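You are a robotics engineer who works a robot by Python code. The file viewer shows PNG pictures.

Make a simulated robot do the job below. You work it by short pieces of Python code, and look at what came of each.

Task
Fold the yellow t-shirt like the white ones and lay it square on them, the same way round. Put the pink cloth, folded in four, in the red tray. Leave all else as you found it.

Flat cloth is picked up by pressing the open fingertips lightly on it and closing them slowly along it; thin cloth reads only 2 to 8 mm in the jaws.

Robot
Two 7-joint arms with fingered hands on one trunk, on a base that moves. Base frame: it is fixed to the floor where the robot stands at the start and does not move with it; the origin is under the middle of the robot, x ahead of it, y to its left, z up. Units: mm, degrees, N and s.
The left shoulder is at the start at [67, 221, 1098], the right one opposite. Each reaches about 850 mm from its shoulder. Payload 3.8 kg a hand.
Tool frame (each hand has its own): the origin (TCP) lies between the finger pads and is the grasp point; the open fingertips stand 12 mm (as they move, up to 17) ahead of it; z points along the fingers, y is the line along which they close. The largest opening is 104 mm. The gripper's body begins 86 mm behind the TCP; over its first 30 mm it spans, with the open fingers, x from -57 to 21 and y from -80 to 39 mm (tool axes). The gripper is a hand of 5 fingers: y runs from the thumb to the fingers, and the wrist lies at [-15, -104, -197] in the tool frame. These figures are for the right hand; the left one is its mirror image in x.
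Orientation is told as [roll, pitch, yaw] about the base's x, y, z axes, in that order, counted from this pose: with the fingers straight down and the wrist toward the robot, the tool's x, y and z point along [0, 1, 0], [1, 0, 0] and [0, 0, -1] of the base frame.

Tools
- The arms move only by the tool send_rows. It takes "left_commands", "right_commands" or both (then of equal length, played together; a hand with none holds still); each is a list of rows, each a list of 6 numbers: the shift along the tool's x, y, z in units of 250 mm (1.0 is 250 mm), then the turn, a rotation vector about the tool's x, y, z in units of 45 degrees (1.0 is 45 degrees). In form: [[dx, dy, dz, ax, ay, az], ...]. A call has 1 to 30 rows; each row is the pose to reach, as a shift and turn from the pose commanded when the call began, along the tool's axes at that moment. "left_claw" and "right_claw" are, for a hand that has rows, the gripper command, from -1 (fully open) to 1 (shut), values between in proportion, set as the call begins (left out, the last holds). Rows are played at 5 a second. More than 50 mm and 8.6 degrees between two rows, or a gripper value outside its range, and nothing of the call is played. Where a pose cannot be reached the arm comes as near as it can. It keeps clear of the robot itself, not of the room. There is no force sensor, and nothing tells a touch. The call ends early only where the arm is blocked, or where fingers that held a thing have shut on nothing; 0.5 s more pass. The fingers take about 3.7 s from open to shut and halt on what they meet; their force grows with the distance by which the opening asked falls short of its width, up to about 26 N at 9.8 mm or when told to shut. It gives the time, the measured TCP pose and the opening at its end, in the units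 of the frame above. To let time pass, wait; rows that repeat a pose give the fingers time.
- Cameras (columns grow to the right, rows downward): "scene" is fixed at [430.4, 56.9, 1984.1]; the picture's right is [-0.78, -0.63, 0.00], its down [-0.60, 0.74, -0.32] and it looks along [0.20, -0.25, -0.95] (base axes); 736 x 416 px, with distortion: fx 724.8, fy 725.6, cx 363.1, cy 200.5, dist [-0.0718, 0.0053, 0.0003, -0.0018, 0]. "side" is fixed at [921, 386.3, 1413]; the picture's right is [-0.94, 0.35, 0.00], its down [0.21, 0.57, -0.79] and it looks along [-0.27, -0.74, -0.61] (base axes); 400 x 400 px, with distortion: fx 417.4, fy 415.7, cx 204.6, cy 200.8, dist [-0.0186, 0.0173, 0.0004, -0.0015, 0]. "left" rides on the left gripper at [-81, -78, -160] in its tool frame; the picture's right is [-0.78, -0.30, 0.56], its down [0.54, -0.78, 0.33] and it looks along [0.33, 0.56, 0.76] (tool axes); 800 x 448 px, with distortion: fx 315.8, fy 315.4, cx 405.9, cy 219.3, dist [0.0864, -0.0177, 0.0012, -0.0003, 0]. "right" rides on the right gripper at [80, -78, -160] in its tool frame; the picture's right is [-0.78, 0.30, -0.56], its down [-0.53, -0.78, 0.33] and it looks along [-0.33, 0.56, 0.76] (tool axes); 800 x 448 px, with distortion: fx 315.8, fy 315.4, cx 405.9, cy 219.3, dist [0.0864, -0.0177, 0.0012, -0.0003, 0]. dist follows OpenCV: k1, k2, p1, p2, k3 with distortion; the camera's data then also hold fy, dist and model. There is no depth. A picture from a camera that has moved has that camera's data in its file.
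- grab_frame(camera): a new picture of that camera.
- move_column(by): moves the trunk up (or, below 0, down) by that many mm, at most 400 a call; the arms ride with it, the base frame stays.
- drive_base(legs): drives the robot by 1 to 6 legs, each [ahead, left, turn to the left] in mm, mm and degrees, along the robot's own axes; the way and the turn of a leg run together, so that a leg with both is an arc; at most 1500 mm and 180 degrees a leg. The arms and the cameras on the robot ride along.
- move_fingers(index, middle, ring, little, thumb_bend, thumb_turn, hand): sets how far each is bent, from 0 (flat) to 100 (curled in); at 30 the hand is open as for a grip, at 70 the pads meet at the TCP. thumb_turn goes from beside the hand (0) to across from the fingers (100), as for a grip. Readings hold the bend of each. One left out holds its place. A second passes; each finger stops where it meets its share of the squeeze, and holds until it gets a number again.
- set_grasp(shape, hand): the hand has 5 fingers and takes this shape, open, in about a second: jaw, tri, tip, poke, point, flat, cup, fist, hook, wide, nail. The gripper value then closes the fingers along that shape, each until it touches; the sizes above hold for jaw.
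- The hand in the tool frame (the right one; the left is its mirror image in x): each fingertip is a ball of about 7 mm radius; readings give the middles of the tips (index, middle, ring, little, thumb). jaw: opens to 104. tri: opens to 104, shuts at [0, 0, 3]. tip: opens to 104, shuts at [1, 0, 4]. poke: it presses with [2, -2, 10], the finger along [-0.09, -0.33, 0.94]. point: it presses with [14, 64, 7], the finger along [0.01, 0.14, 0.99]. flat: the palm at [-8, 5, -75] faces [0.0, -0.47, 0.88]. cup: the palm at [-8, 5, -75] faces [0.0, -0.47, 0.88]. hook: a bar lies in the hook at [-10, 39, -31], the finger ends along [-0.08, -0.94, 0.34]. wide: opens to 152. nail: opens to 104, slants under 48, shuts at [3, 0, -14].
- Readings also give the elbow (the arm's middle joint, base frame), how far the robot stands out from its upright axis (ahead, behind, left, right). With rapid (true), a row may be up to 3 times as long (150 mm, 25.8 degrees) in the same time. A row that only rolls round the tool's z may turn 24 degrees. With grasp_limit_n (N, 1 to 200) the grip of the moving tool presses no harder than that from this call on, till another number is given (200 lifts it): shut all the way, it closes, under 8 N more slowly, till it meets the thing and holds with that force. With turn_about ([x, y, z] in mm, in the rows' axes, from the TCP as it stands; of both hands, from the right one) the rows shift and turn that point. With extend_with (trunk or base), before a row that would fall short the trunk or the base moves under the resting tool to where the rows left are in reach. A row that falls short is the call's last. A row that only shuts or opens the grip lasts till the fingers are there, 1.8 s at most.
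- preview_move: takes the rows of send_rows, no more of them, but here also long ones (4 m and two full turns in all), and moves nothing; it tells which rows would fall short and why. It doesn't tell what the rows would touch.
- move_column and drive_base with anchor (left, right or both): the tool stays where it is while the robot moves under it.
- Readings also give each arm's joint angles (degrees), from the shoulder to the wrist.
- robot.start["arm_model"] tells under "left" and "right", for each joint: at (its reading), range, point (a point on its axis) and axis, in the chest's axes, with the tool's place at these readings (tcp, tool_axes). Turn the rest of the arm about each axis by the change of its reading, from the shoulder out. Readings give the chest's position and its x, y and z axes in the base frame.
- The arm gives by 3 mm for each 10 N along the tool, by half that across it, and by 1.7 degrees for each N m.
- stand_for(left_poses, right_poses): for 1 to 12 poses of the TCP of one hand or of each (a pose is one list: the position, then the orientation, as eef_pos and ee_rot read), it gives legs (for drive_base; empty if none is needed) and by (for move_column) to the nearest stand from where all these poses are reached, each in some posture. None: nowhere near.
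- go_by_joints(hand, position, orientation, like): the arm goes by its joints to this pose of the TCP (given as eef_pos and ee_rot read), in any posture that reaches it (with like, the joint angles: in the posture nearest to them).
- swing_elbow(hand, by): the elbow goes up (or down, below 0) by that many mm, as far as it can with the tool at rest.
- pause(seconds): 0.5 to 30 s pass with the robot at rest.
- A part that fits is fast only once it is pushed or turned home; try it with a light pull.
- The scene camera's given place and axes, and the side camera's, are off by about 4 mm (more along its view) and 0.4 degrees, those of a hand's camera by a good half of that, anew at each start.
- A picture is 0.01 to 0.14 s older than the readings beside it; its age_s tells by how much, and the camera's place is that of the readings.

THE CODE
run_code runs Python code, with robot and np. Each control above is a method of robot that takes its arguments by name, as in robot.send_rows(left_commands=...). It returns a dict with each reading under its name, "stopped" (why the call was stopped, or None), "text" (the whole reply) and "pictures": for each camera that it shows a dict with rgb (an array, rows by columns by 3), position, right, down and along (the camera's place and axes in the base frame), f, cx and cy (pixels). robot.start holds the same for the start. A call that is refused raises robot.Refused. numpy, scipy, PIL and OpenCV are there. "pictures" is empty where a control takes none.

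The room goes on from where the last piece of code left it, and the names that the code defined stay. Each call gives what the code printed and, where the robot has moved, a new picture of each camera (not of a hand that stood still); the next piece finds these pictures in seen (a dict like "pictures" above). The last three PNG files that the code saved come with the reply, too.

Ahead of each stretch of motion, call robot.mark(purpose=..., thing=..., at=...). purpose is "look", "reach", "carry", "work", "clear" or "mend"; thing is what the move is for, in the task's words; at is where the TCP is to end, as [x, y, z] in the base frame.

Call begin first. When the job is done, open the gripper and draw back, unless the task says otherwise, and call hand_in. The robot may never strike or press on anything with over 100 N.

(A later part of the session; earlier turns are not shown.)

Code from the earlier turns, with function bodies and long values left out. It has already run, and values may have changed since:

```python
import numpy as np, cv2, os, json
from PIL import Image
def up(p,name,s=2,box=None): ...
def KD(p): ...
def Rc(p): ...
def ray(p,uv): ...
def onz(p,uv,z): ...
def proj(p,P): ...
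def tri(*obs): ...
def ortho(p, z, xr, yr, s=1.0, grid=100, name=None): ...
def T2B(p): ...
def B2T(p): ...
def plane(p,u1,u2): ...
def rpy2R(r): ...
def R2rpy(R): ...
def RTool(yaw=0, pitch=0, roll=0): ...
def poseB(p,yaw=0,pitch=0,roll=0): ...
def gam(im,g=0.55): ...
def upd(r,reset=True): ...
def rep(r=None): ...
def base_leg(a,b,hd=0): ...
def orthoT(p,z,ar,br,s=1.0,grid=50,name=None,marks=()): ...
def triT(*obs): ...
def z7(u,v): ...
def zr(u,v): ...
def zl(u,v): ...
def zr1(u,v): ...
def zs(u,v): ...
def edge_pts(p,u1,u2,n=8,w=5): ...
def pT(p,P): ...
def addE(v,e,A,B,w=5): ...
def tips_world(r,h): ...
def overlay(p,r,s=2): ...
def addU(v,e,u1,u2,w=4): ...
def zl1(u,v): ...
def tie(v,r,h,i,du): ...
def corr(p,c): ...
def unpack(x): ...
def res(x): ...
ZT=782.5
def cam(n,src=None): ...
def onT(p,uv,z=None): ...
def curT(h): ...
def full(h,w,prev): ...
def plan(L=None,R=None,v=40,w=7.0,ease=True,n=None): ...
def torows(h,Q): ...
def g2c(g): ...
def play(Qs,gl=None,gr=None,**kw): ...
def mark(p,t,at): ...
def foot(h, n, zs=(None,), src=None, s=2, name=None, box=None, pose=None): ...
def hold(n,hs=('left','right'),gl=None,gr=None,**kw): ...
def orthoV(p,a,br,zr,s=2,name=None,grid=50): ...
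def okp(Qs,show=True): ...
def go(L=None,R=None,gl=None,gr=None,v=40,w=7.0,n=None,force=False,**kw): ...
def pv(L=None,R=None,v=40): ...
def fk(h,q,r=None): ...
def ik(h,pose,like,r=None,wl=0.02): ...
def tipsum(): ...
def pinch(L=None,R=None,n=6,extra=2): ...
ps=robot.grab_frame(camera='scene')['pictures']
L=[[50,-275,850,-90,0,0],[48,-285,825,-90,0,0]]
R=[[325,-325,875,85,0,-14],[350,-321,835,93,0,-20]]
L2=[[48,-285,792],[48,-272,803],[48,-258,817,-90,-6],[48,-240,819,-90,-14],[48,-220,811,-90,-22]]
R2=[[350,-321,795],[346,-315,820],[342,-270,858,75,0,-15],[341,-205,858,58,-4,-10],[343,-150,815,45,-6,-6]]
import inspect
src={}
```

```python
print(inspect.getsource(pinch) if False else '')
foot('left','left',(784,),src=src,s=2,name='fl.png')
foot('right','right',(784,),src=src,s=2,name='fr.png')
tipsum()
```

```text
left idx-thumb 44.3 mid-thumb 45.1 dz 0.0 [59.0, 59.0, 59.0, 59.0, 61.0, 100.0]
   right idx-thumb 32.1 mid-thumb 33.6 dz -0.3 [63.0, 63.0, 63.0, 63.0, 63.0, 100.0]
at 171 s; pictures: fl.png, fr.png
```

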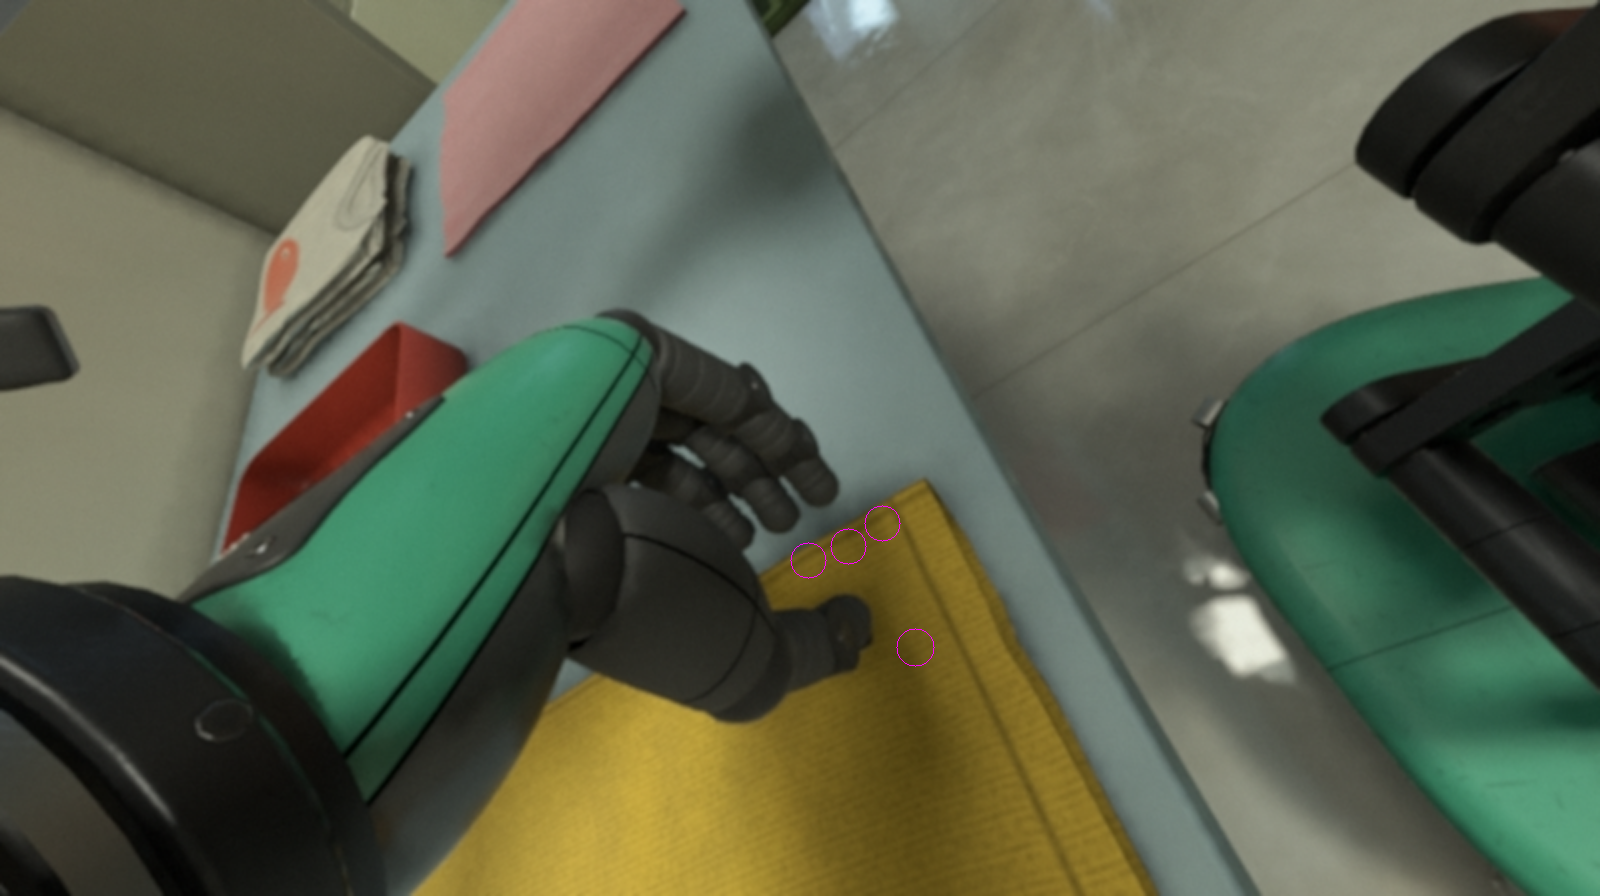

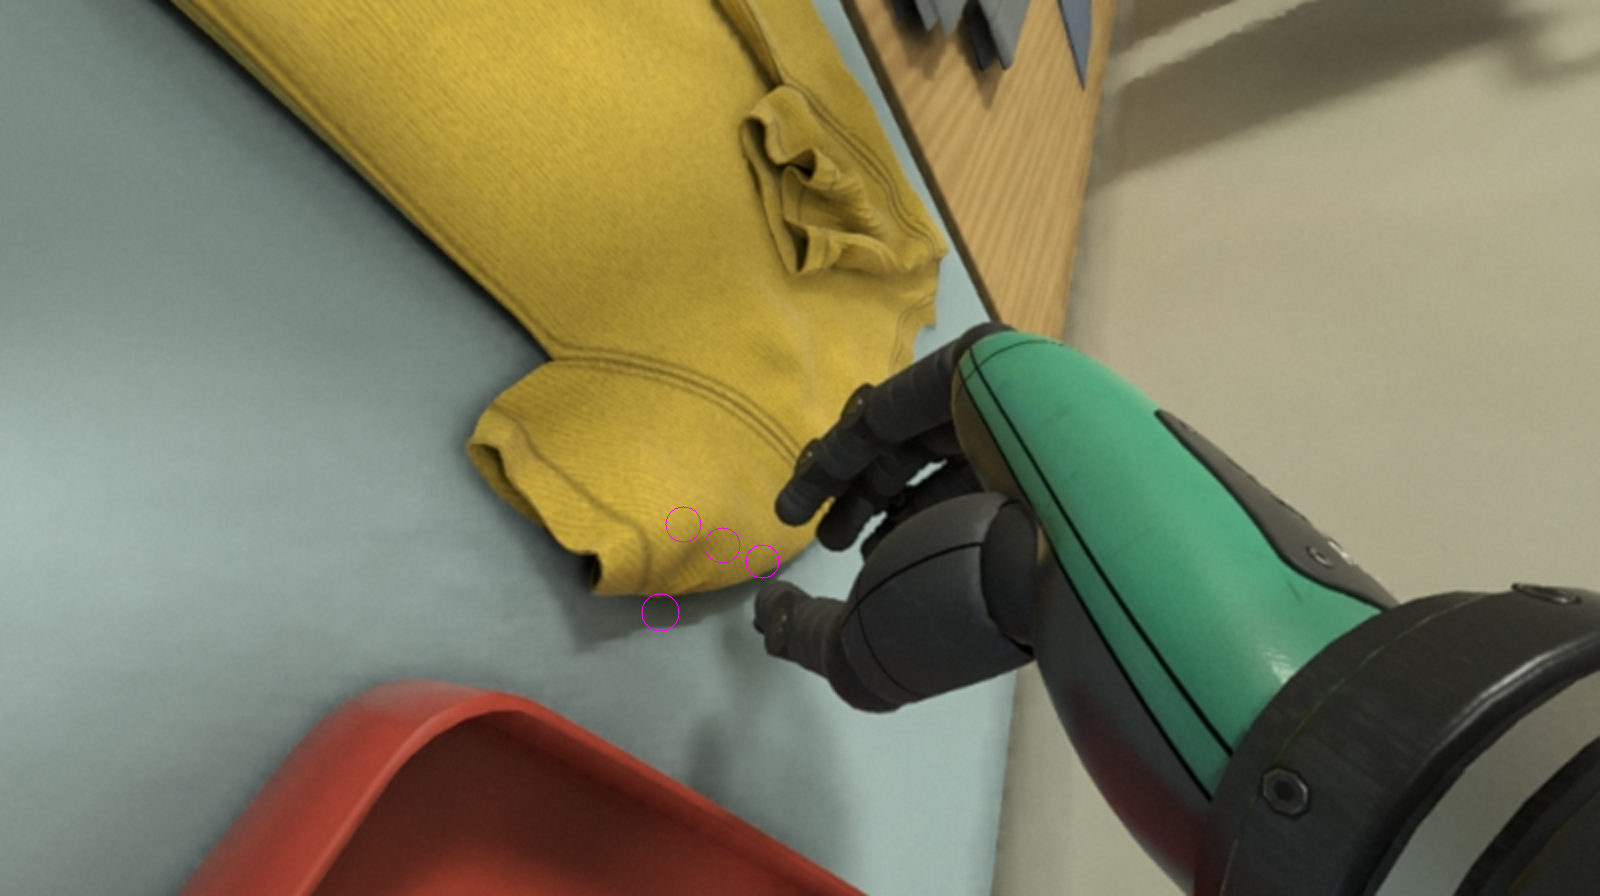

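```python
mark('reach','yellow t-shirt, right side and sleeve',[48,-288,792])
ok=go(L=[[48,-288,803],[48,-288,792]],R=[[350,-321,806],[350,-321,795]],v=[20,8])
rep()
if ok is not False:
    pinch(L=[[48,-277,792]],R=[[350,-321,795]])
    rep(); tipsum()
```

```text
t 172.7 stopped None base T [-315. -235.] 0.0 chest [-299. -237. 1148.] trunk [-221.0, 236.0]
  left [  49.3 -289.1  794.3] ypr [-90.    0.1   0.1] gap 30.0 elbow [  11.   96. 1155.] q [104, 27, -122, 112, 90, -24, -10]
  right [ 349.7 -320.8  795.2] ypr [ 92.9  -0.2 -20. ] gap 19.0 elbow [ -11. -531. 1005.] q [66, 19, -51, 52, 82, -63, -86]
t 174.8 stopped None base T [-315. -235.] 0.0 chest [-299. -237. 1148.] trunk [-221.0, 236.0]
  left [  48.7 -278.5  794.9] ypr [-90.   -0.1   0.1] gap 0.0 elbow [   7.  107. 1154.] q [104, 30, -122, 114, 90, -24, -12]
  right [ 350.  -321.5  795. ] ypr [ 92.9  -0.2 -20. ] gap 0.0 elbow [ -11. -531. 1005.] q [66, 19, -51, 52, 83, -63, -86]
   left idx-thumb 15.9 mid-thumb 17.7 dz 2.9 [70.0, 71.0, 72.0, 72.0, 69.0, 100.0]
   right idx-thumb 9.0 mid-thumb 11.0 dz 0.0 [70.0, 71.0, 72.0, 72.0, 70.0, 100.0]
at 175 s; pictures: scene, right, left, side
```

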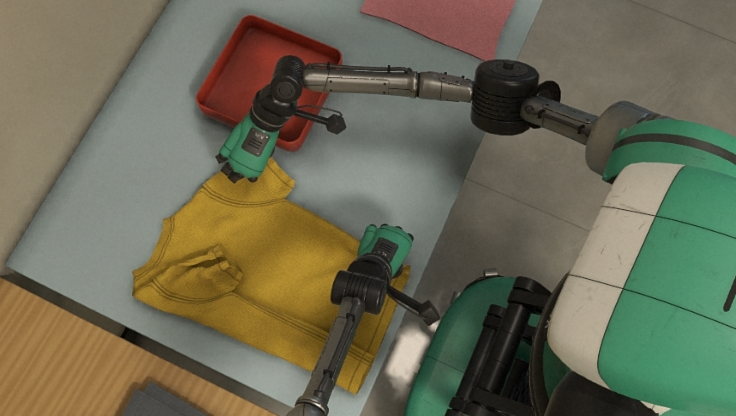

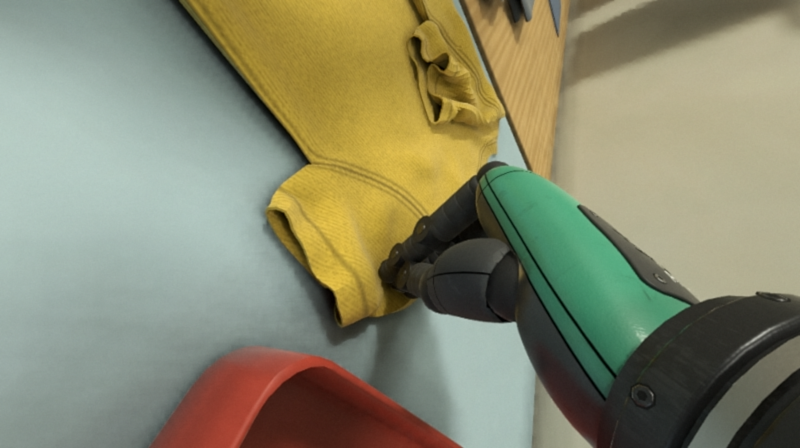

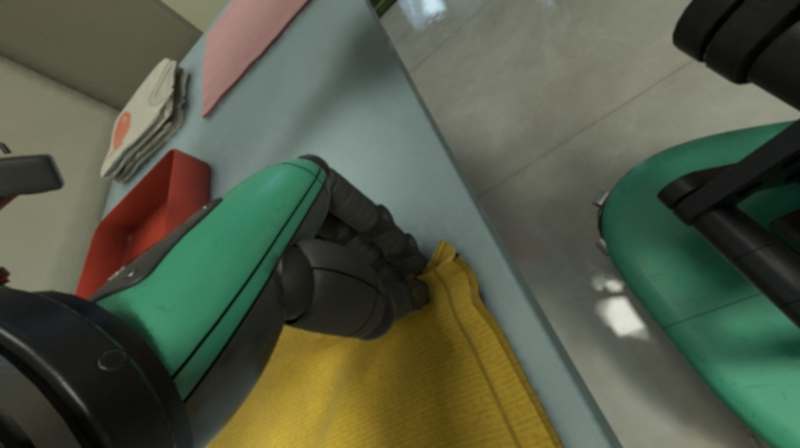

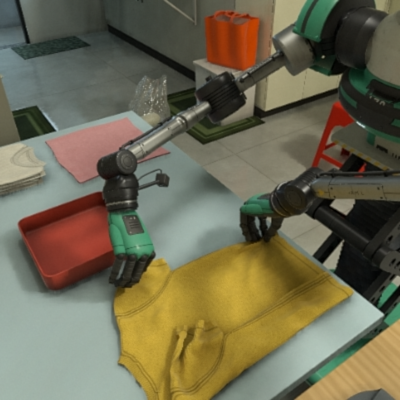

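```python
mark('work','yellow t-shirt, fold right side in',[48,-220,811])
go(L=[[48,-272,803],[48,-260,816,-90,-6]],R=[[346,-315,820],[342,-275,855,77,0,-15]],v=[14,18])
rep(); tipsum()
src={}
for c in ['scene','side','left','right']:
    src.update(robot.grab_frame(camera=c)['pictures'])
up(src['side'],'side.png',3,box=(60,170,400,400))
```

```text
t 176.8 stopped None base T [-315. -235.] 0.0 chest [-299. -237. 1148.] trunk [-221.0, 236.0]
  left [  48.6 -260.9  816.1] ypr [-90.   -6.1  -0.2] gap 0.0 elbow [ -16.  149. 1145.] q [103, 39, -119, 118, 98, -23, -24]
  right [ 342.8 -274.8  855.7] ypr [ 76.9   0.1 -15.2] gap 0.0 elbow [-1.000e+00 -5.310e+02  1.023e+03] q [70, 19, -56, 64, 72, -62, -51]
   left idx-thumb 14.8 mid-thumb 16.1 dz 0.1 [68.0, 71.0, 72.0, 72.0, 70.0, 100.0]
   right idx-thumb 12.8 mid-thumb 10.8 dz 0.7 [70.0, 71.0, 71.0, 71.0, 71.0, 100.0]
at 177 s; pictures: scene, right, left, side, side.png
```

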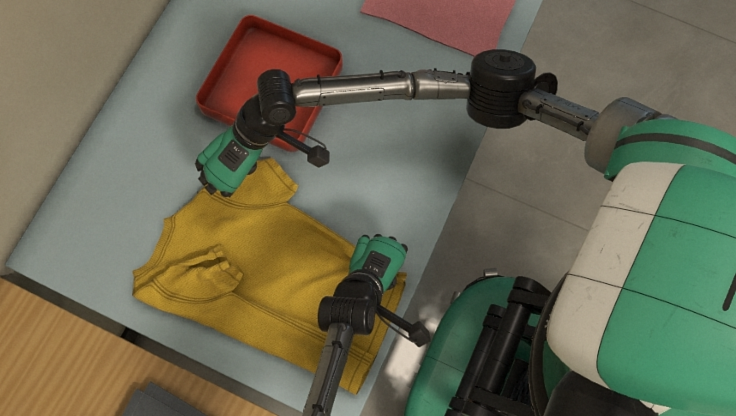

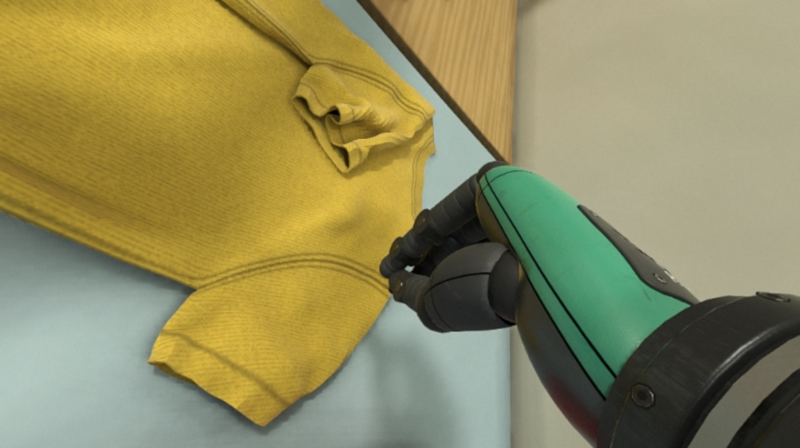

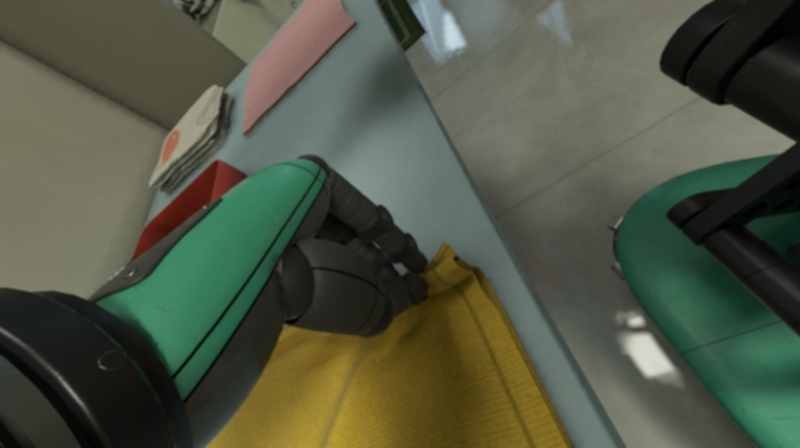

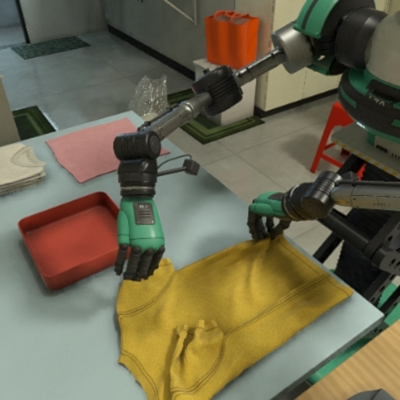

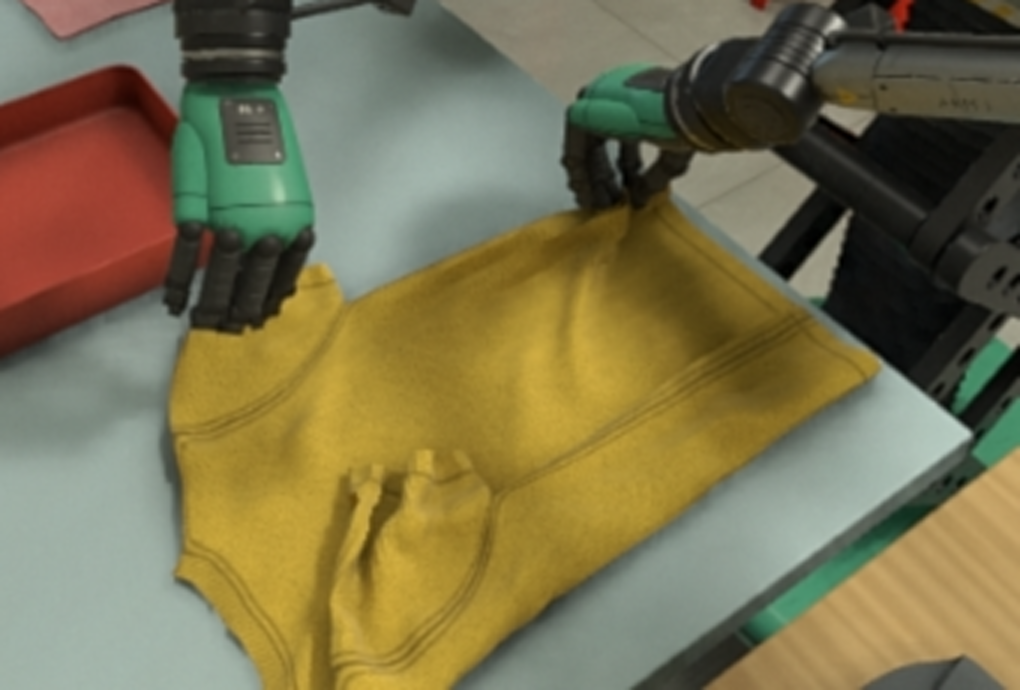

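```python
cr=cam('right',src)
orthoT(cr,788,(200,480),(-420,-100),3.0,grid=20,name='o1.png')
for uv in [(264,426),(149,361),(195,289),(388,294),(330,380)]:
    print(uv,onT(cr,uv,788).round(0), onT(cr,uv,795).round(0))
up(src['right'],'right.png',3,box=(100,180,500,448))
```

```text
(264, 426) [ 323. -359.  788.] [ 319. -357.  795.]
(149, 361) [ 256. -332.  788.] [ 255. -332.  795.]
(195, 289) [ 261. -297.  788.] [ 259. -298.  795.]
(388, 294) [ 401. -265.  788.] [ 394. -267.  795.]
(330, 380) [ 361. -334.  788.] [ 355. -333.  795.]
at 177 s; pictures: o1.png, right.png
```

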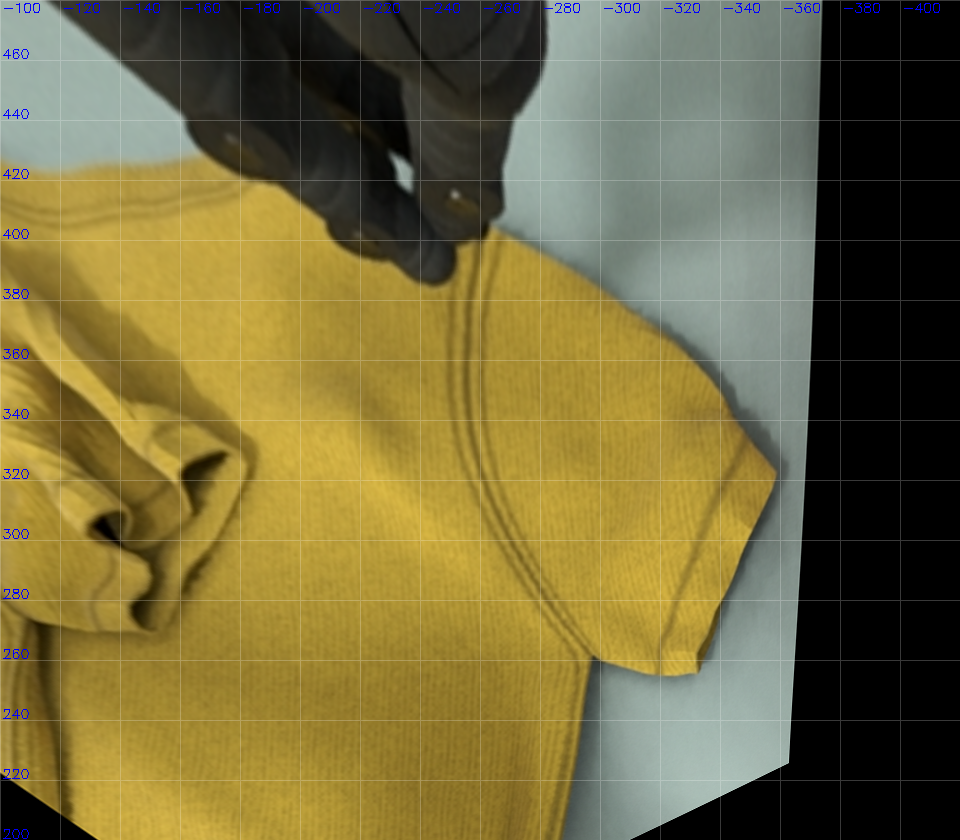

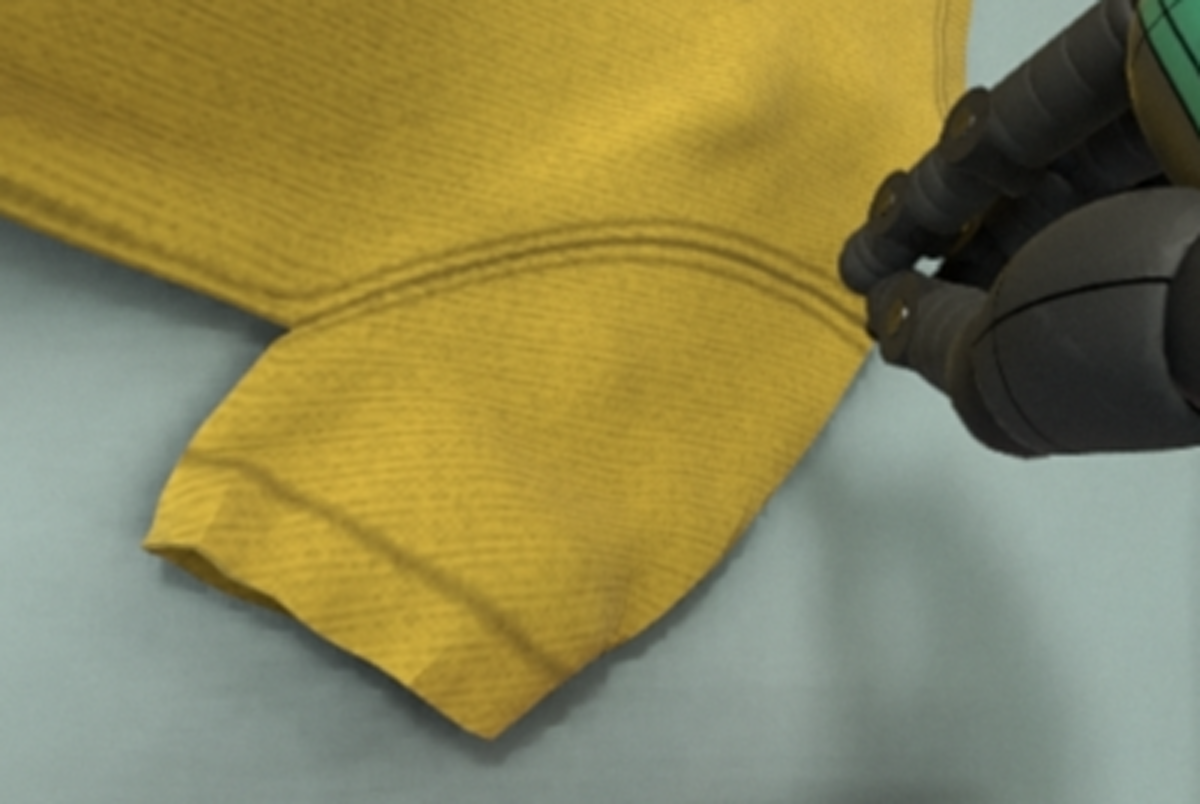

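```python
mark('mend','yellow t-shirt, regrip right sleeve',[300,-333,791])
go(R=[[315,-318,835,68,0,-6],[300,-333,808,66,0,0]],gr=30,v=[22,14])
rep(); tipsum()
src={}
for c in ['side','right']:
    src.update(robot.grab_frame(camera=c)['pictures'])
foot('right','right',(785,),src=src,s=3,name='fr.png',box=(150,120,600,448))
up(src['side'],'side.png',4,box=(40,170,240,340))
```

```text
t 178.5 stopped None base T [-315. -235.] 0.0 chest [-299. -237. 1148.] trunk [-221.0, 236.0]
  left [  48.9 -260.4  815.8] ypr [-89.9  -6.1  -0.2] gap 0.0 elbow [ -16.  149. 1145.] q [102, 39, -120, 118, 98, -23, -24]
  right [ 300.6 -333.7  807.8] ypr [66.  0.  0.] gap 31.5 elbow [ -29. -571.  999.] q [63, 27, -52, 68, 78, -65, -42]
   left idx-thumb 14.8 mid-thumb 16.1 dz -0.2 [68.0, 71.0, 72.0, 72.0, 70.0, 100.0]
   right idx-thumb 46.1 mid-thumb 47.9 dz -0.2 [59.0, 58.0, 59.0, 58.0, 57.0, 100.0]
at 178 s; pictures: scene, right, side, fr.png, side.png
```

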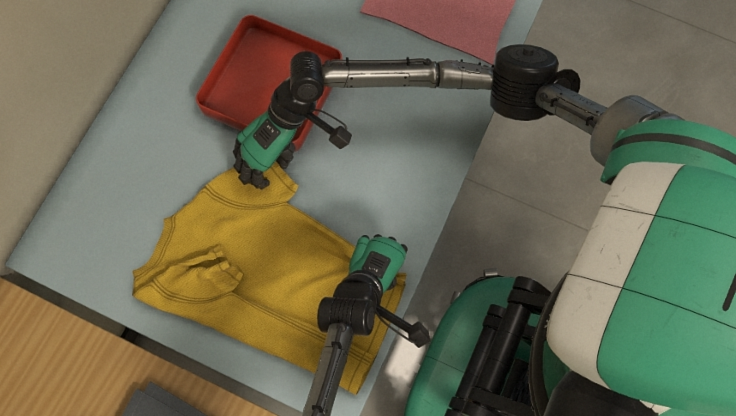

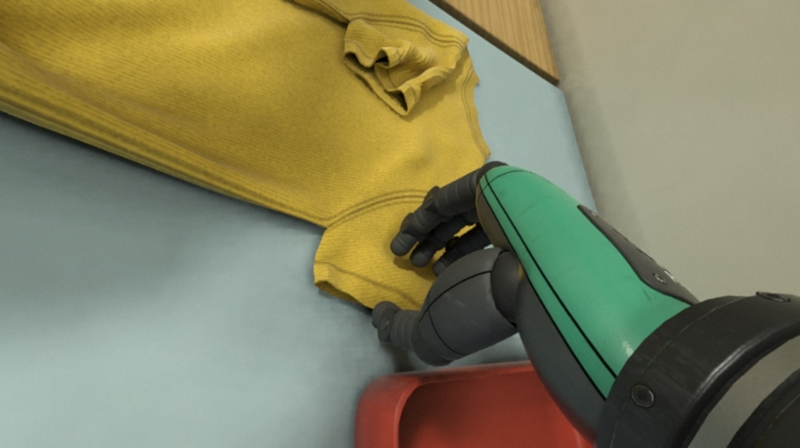

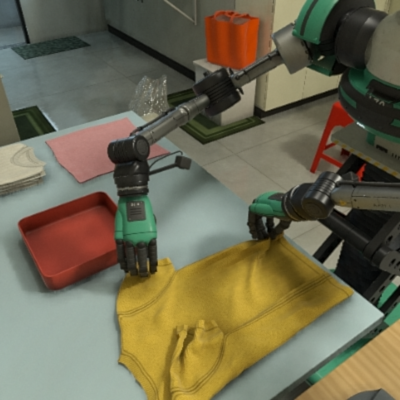

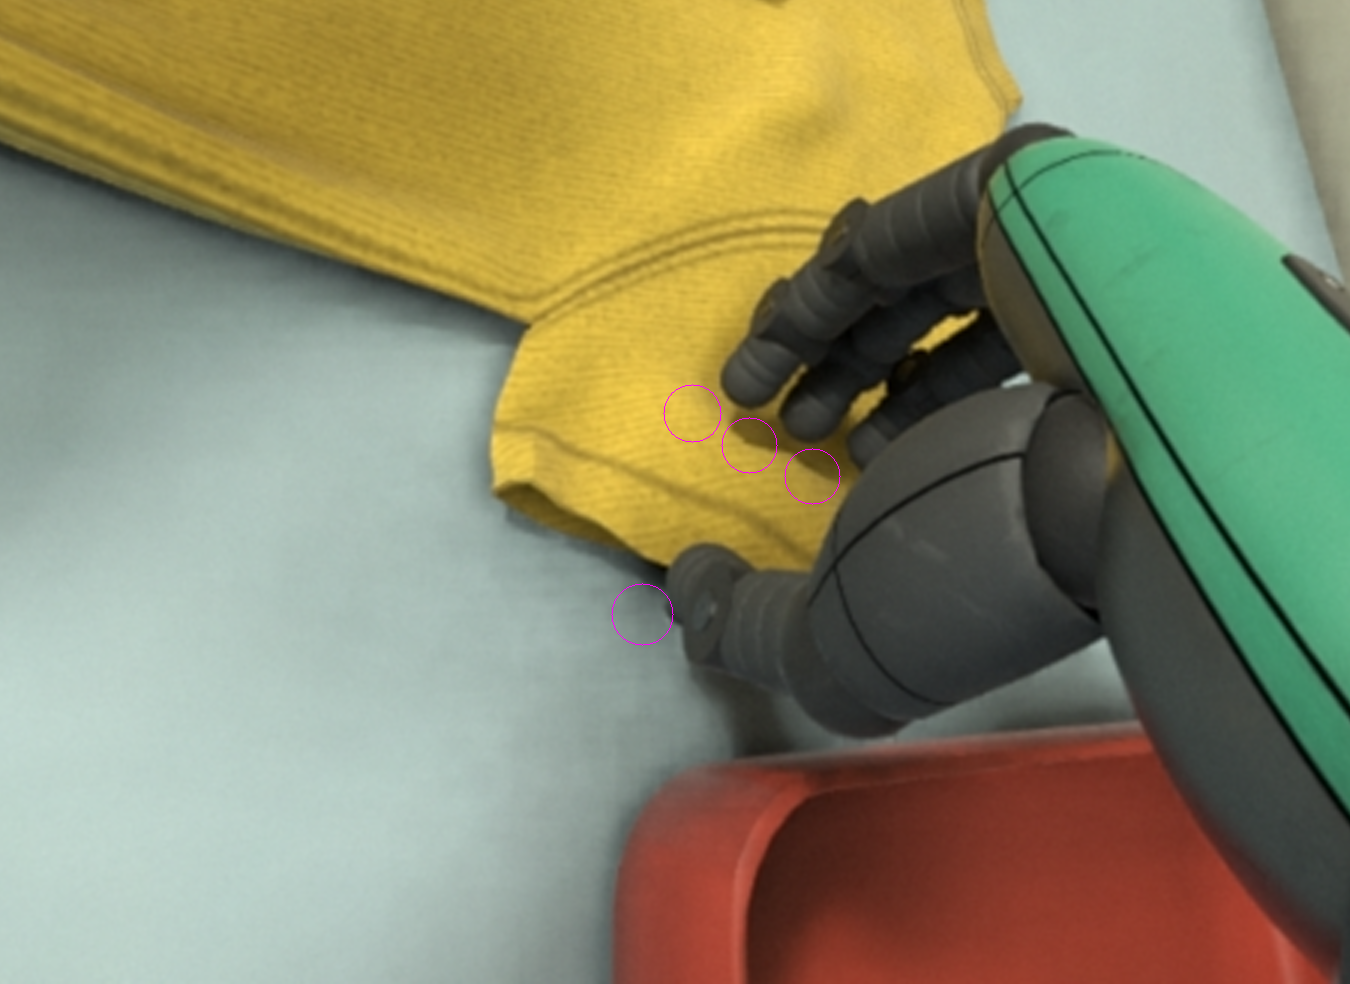

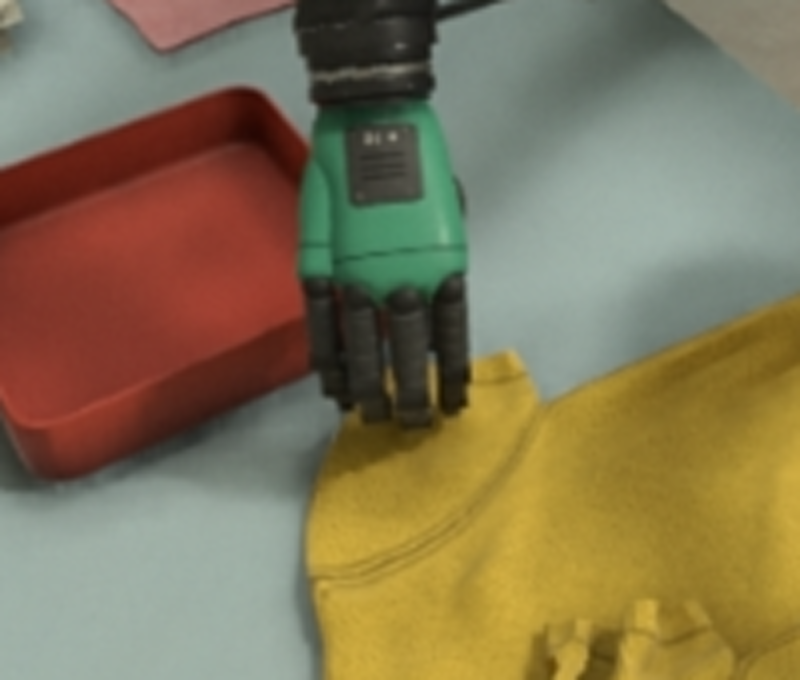

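```python
go(R=[[302,-330,798],[302,-330,790]],v=[10,8])
rep(); tipsum()
pinch(R=[[304,-325,790]])
rep(); tipsum()
src={}
for c in ['side','right']:
    src.update(robot.grab_frame(camera=c)['pictures'])
up(src['right'],'right.png',3,box=(200,140,560,400))
```

```text
t 179.7 stopped None base T [-315. -235.] 0.0 chest [-299. -237. 1148.] trunk [-221.0, 236.0]
  left [  48.5 -260.5  815.9] ypr [-89.9  -6.1  -0.2] gap 0.0 elbow [ -16.  149. 1145.] q [102, 39, -120, 118, 98, -23, -24]
  right [ 303.  -329.9  791.8] ypr [66.  -0.3 -0.1] gap 31.5 elbow [ -28. -563.  995.] q [62, 26, -52, 65, 77, -64, -44]
   left idx-thumb 14.8 mid-thumb 16.1 dz -0.1 [68.0, 71.0, 72.0, 72.0, 70.0, 100.0]
   right idx-thumb 45.8 mid-thumb 47.7 dz 1.8 [60.0, 59.0, 59.0, 58.0, 57.0, 100.0]
t 183.0 stopped None base T [-315. -235.] 0.0 chest [-299. -237. 1148.] trunk [-221.0, 236.0]
  left [  48.3 -260.5  816.1] ypr [-89.9  -6.1  -0.2] gap 0.0 elbow [ -16.  149. 1145.] q [102, 39, -120, 118, 98, -23, -24]
  right [ 304.9 -325.   792.9] ypr [66.  -0.2 -0.2] gap 0.0 elbow [ -26. -559.  995.] q [62, 25, -52, 64, 77, -64, -44]
   left idx-thumb 14.8 mid-thumb 16.1 dz 0.1 [68.0, 71.0, 72.0, 72.0, 70.0, 100.0]
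   right idx-thumb 15.3 mid-thumb 18.5 dz 2.9 [69.0, 70.0, 72.0, 72.0, 70.0, 100.0]
at 183 s; pictures: scene, right, side, right.png
```

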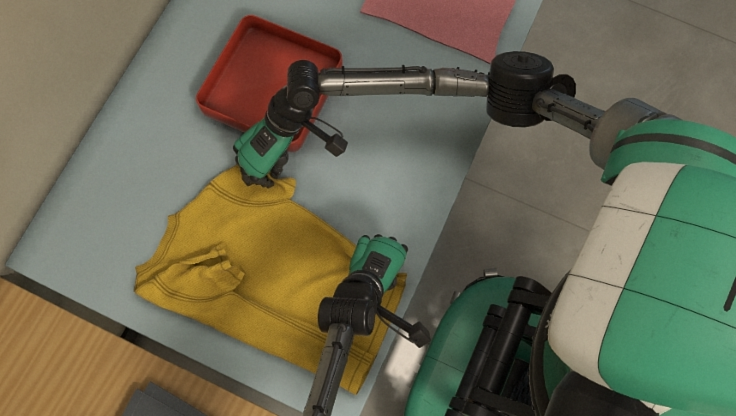

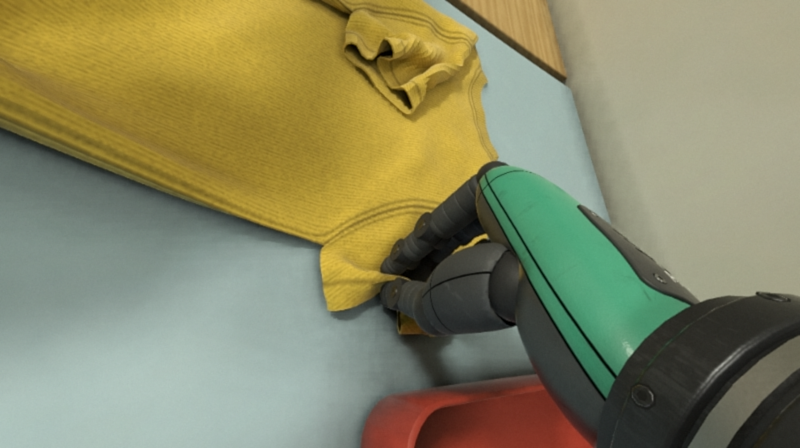

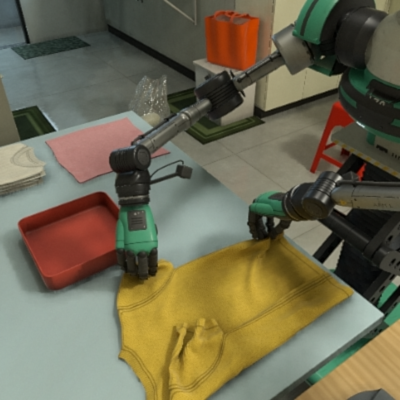

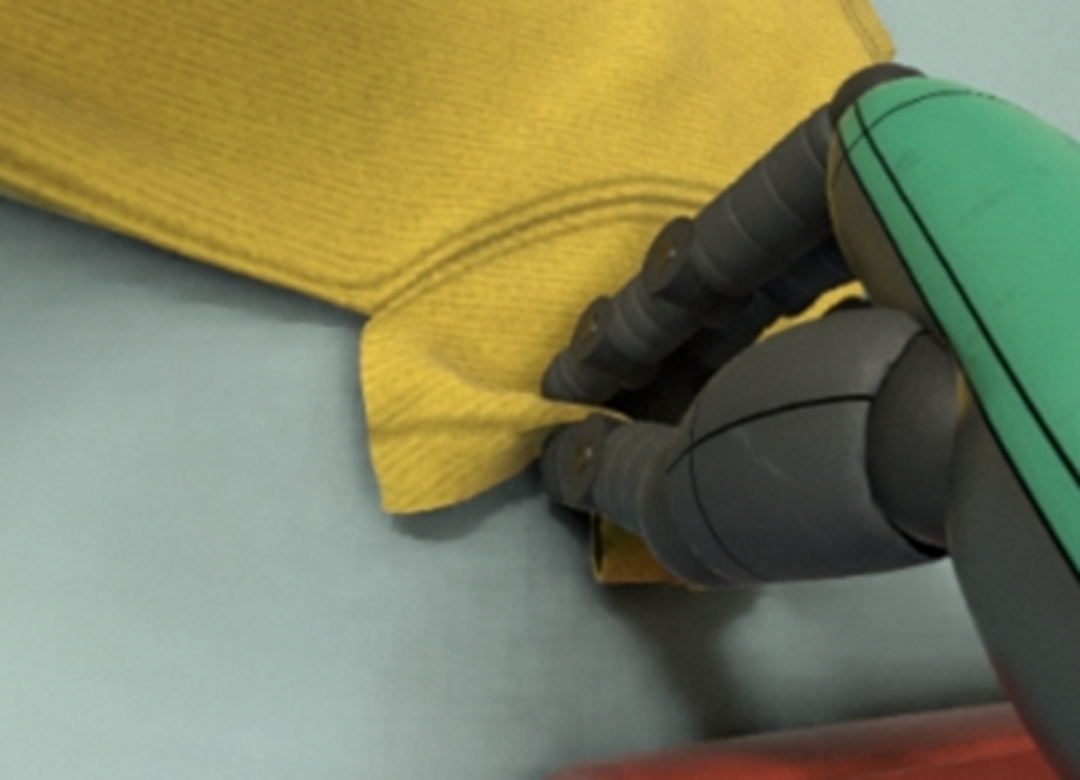

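```python
Lw=[[48,-260,816,-90,-6],[48,-254,818,-90,-9],[48,-241,819,-90,-14],[48,-229,816,-90,-18],[48,-220,811,-90,-22]]
for yw,pt,rl in [(95,0,-18),(90,0,-14),(85,0,-12),(80,0,-10),(90,8,-20)]:
    Rw=[[305,-318,815,68,0,-2],[305,-285,850,66+(yw-66)*.35,pt*.3,rl*.4],[305,-235,865,66+(yw-66)*.65,pt*.6,rl*.7],[305,-192,852,66+(yw-66)*.9,pt*.9,rl*.9],[305,-165,826,yw,pt,rl]]
    Q=plan(Lw,Rw,v=20)
    print(yw,pt,rl,okp(Q))
```

```text
95 0 -18 True
90 0 -14 True
85 0 -12 True
80 0 -10 True
90 8 -20 True
at 183 s; pictures: scene, side
```

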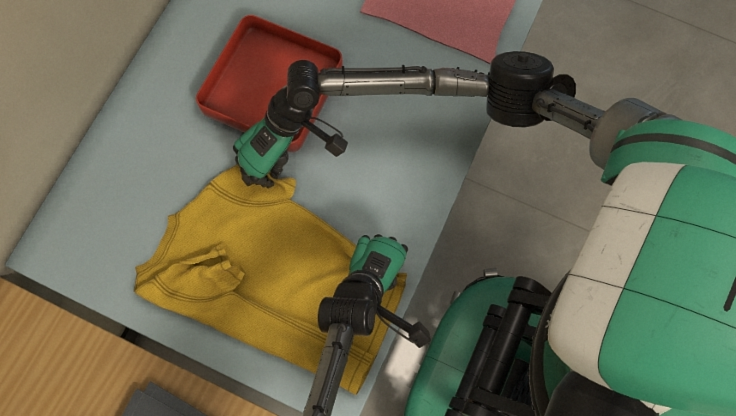

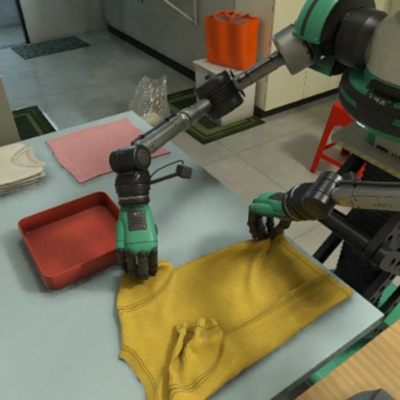

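```python
mark('work','yellow t-shirt, fold right side in',[305,-170,828])
yw,pt,rl=90,8,-20
Lw=[[48,-260,816,-90,-6],[48,-254,818,-90,-9],[48,-242,819,-90,-14],[48,-232,816,-90,-18],[48,-225,812,-90,-21]]
Rw=[[305,-318,815,68,0,-2],[305,-285,850,66+(yw-66)*.35,pt*.3,rl*.4],[305,-235,865,66+(yw-66)*.65,pt*.6,rl*.7],[305,-195,853,66+(yw-66)*.9,pt*.9,rl*.9],[305,-172,832,yw,pt,rl]]
go(Lw,Rw,v=20)
rep(); tipsum()
src={}
for c in ['scene','side','left','right']:
    src.update(robot.grab_frame(camera=c)['pictures'])
orthoT(cam('scene',src),788,(-20,480),(-400,0),2.0,grid=20,name='o1.png')
orthoT(cam('right',src),788,(-20,480),(-400,0),2.0,grid=20,name='o2.png')
up(src['side'],'side.png',3,box=(60,170,400,400))
```

```text
t 185.9 stopped None base T [-315. -235.] 0.0 chest [-299. -237. 1148.] trunk [-221.0, 236.0]
  left [  48.9 -225.2  811.9] ypr [-89.9 -21.1   0.2] gap 0.0 elbow [ -85.  212. 1079.] q [80, 56, -103, 118, 122, -24, -65]
  right [ 305.3 -172.2  832.3] ypr [ 89.8   7.7 -20.2] gap 0.0 elbow [   7. -472. 1021.] q [71, 8, -64, 62, 65, -62, -53]
   left idx-thumb 15.7 mid-thumb 14.5 dz -0.1 [68.0, 71.0, 72.0, 72.0, 70.0, 100.0]
   right idx-thumb 15.3 mid-thumb 18.5 dz 0.3 [68.0, 70.0, 72.0, 72.0, 70.0, 100.0]
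at 186 s; pictures: scene, right, left, side, o1.png, o2.png, side.png
```

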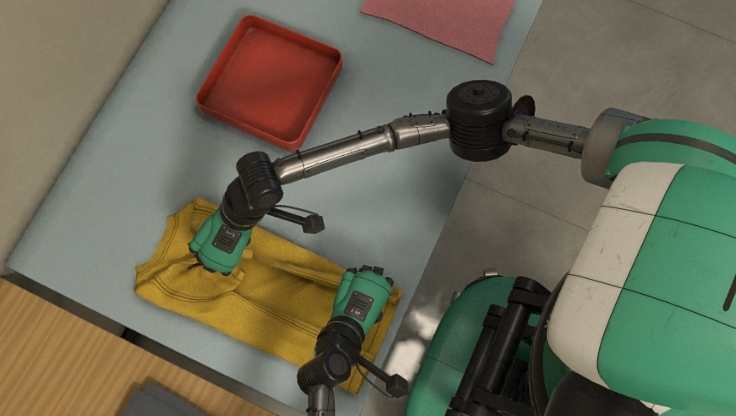

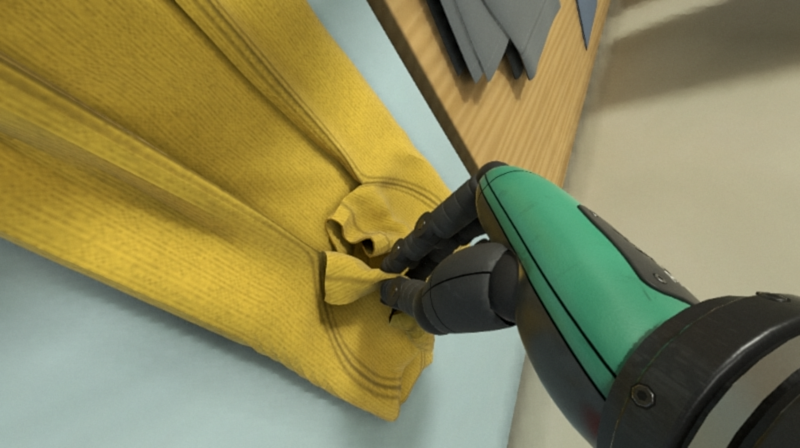

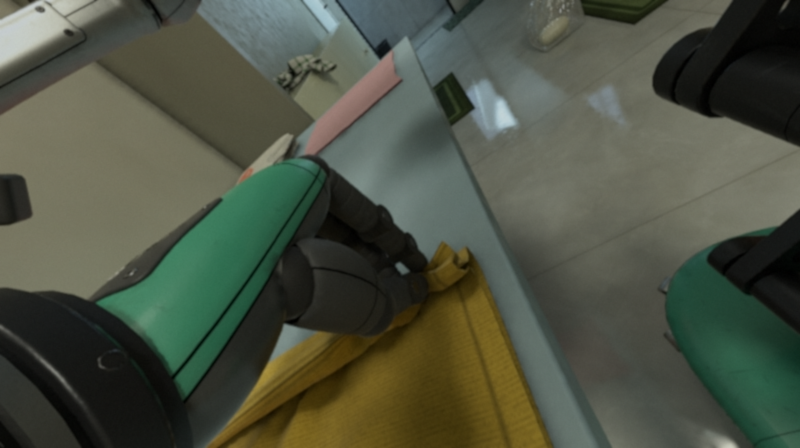

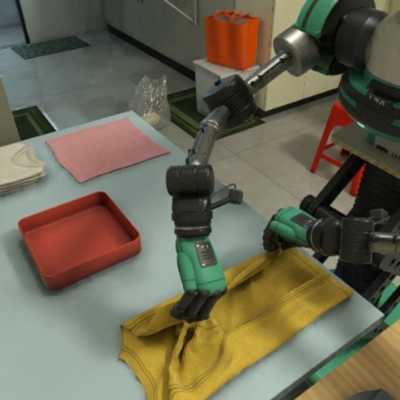

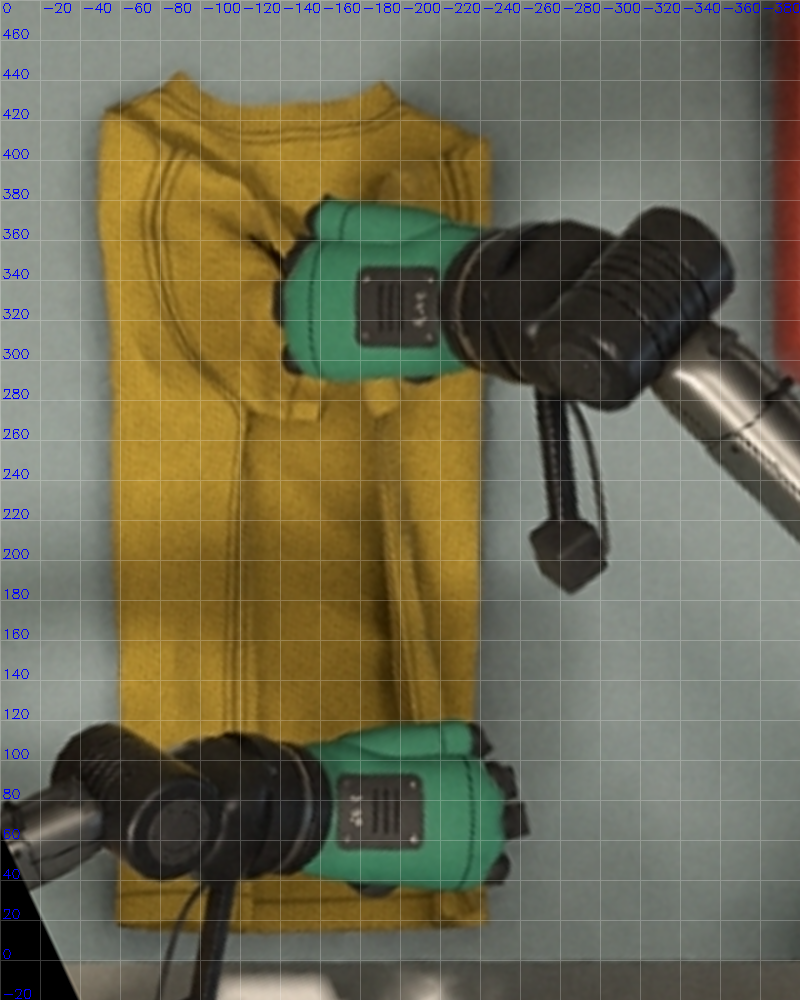

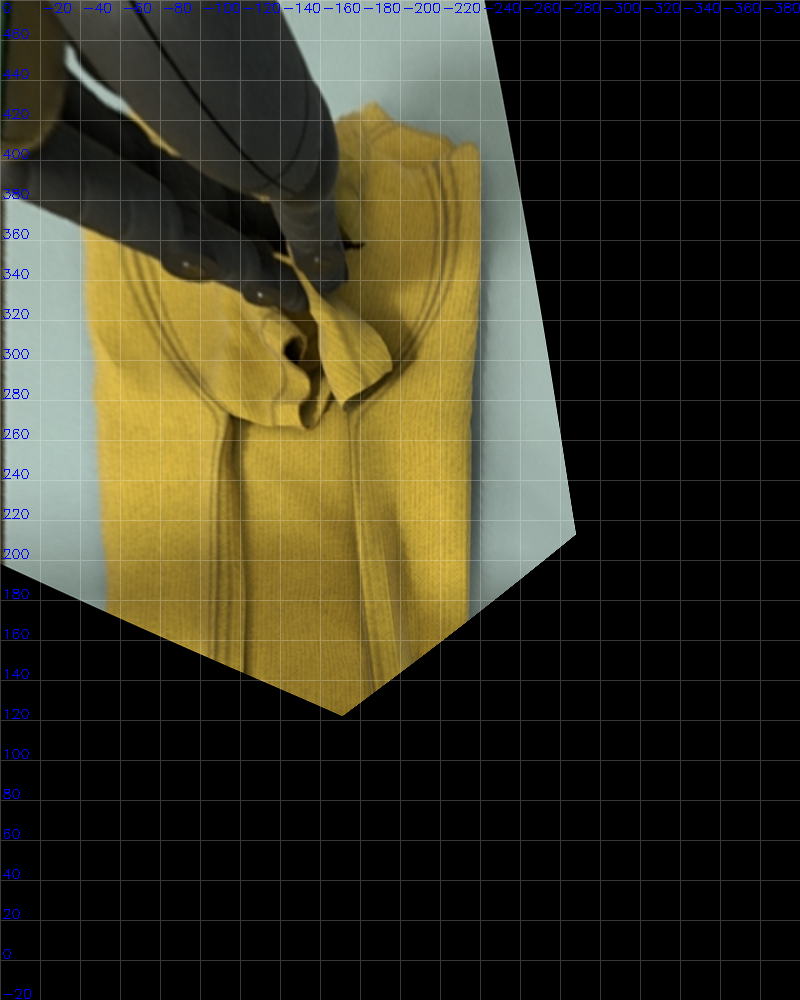

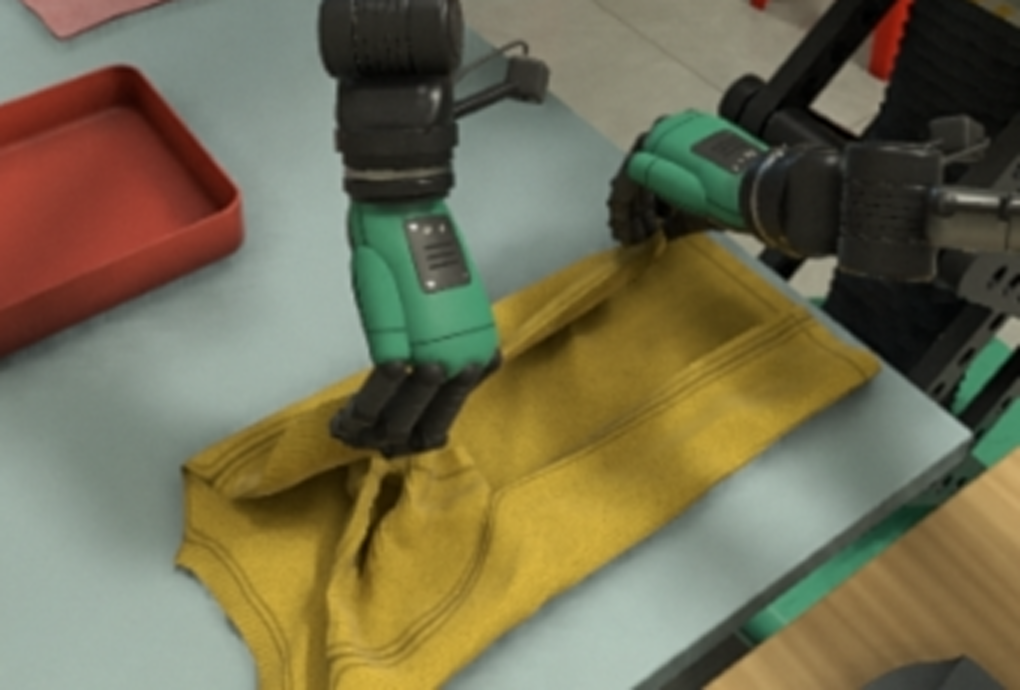

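```python
go(R=[[303,-160,822,90,8,-20]],v=8)
rep()
mark('work','yellow t-shirt, lay the right flap flat',[48,-160,804])
Q1=plan(L=[[48,-224,807,-90,-14]],n=3,ease=False)
print(okp(Q1))
play(Q1,gl=30)
rep(); tipsum()
go(L=[[48,-205,804,-90,-5],[48,-166,803,-90,0],[48,-152,835,-90,0]],v=[6,8,16])
rep(); tipsum()
src={}
for c in ['scene','side','left','right']:
    src.update(robot.grab_frame(camera=c)['pictures'])
orthoT(cam('scene',src),788,(-20,480),(-400,0),2.0,grid=20,name='o1.png')
up(src['side'],'side.png',3,box=(60,170,400,400))
```

```text
t 186.9 stopped None base T [-315. -235.] 0.0 chest [-299. -237. 1148.] trunk [-221.0, 236.0]
  left [  48.7 -225.1  811.8] ypr [-89.9 -21.    0.1] gap 0.0 elbow [ -85.  212. 1079.] q [80, 56, -103, 118, 122, -24, -65]
  right [ 303.5 -160.3  821.9] ypr [ 89.7   7.7 -20.1] gap 0.0 elbow [   7. -461. 1019.] q [71, 6, -64, 60, 64, -61, -53]
True
t 188.1 stopped None base T [-315. -235.] 0.0 chest [-299. -237. 1148.] trunk [-221.0, 236.0]
  left [  48.3 -224.8  807.3] ypr [-89.9 -13.9   0. ] gap 31.5 elbow [ -61.  198. 1109.] q [92, 52, -114, 119, 112, -23, -50]
  right [ 303.7 -160.3  821.7] ypr [ 89.7   7.7 -20.2] gap 0.0 elbow [   7. -461. 1019.] q [71, 6, -64, 60, 64, -61, -53]
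   left idx-thumb 47.4 mid-thumb 47.9 dz 0.3 [58.0, 58.0, 59.0, 59.0, 58.0, 100.0]
   right idx-thumb 15.3 mid-thumb 18.5 dz -0.3 [68.0, 70.0, 72.0, 72.0, 70.0, 100.0]
t 191.0 stopped None base T [-315. -235.] 0.0 chest [-298. -237. 1148.] trunk [-221.0, 236.0]
  left [  48.6 -153.1  835.3] ypr [-89.9  -0.3   0.2] gap 31.2 elbow [ -84.  220. 1156.] q [108, 58, -121, 125, 105, -36, -38]
  right [ 303.7 -160.2  821.6] ypr [ 89.7   7.7 -20.1] gap 0.0 elbow [   7. -462. 1018.] q [71, 6, -64, 60, 64, -61, -53]
   left idx-thumb 45.6 mid-thumb 46.7 dz 0.3 [59.0, 58.0, 58.0, 59.0, 58.0, 100.0]
   right idx-thumb 15.3 mid-thumb 18.5 dz -0.4 [68.0, 70.0, 72.0, 72.0, 70.0, 100.0]
at 191 s; pictures: scene, right, left, side, o1.png, side.png
```

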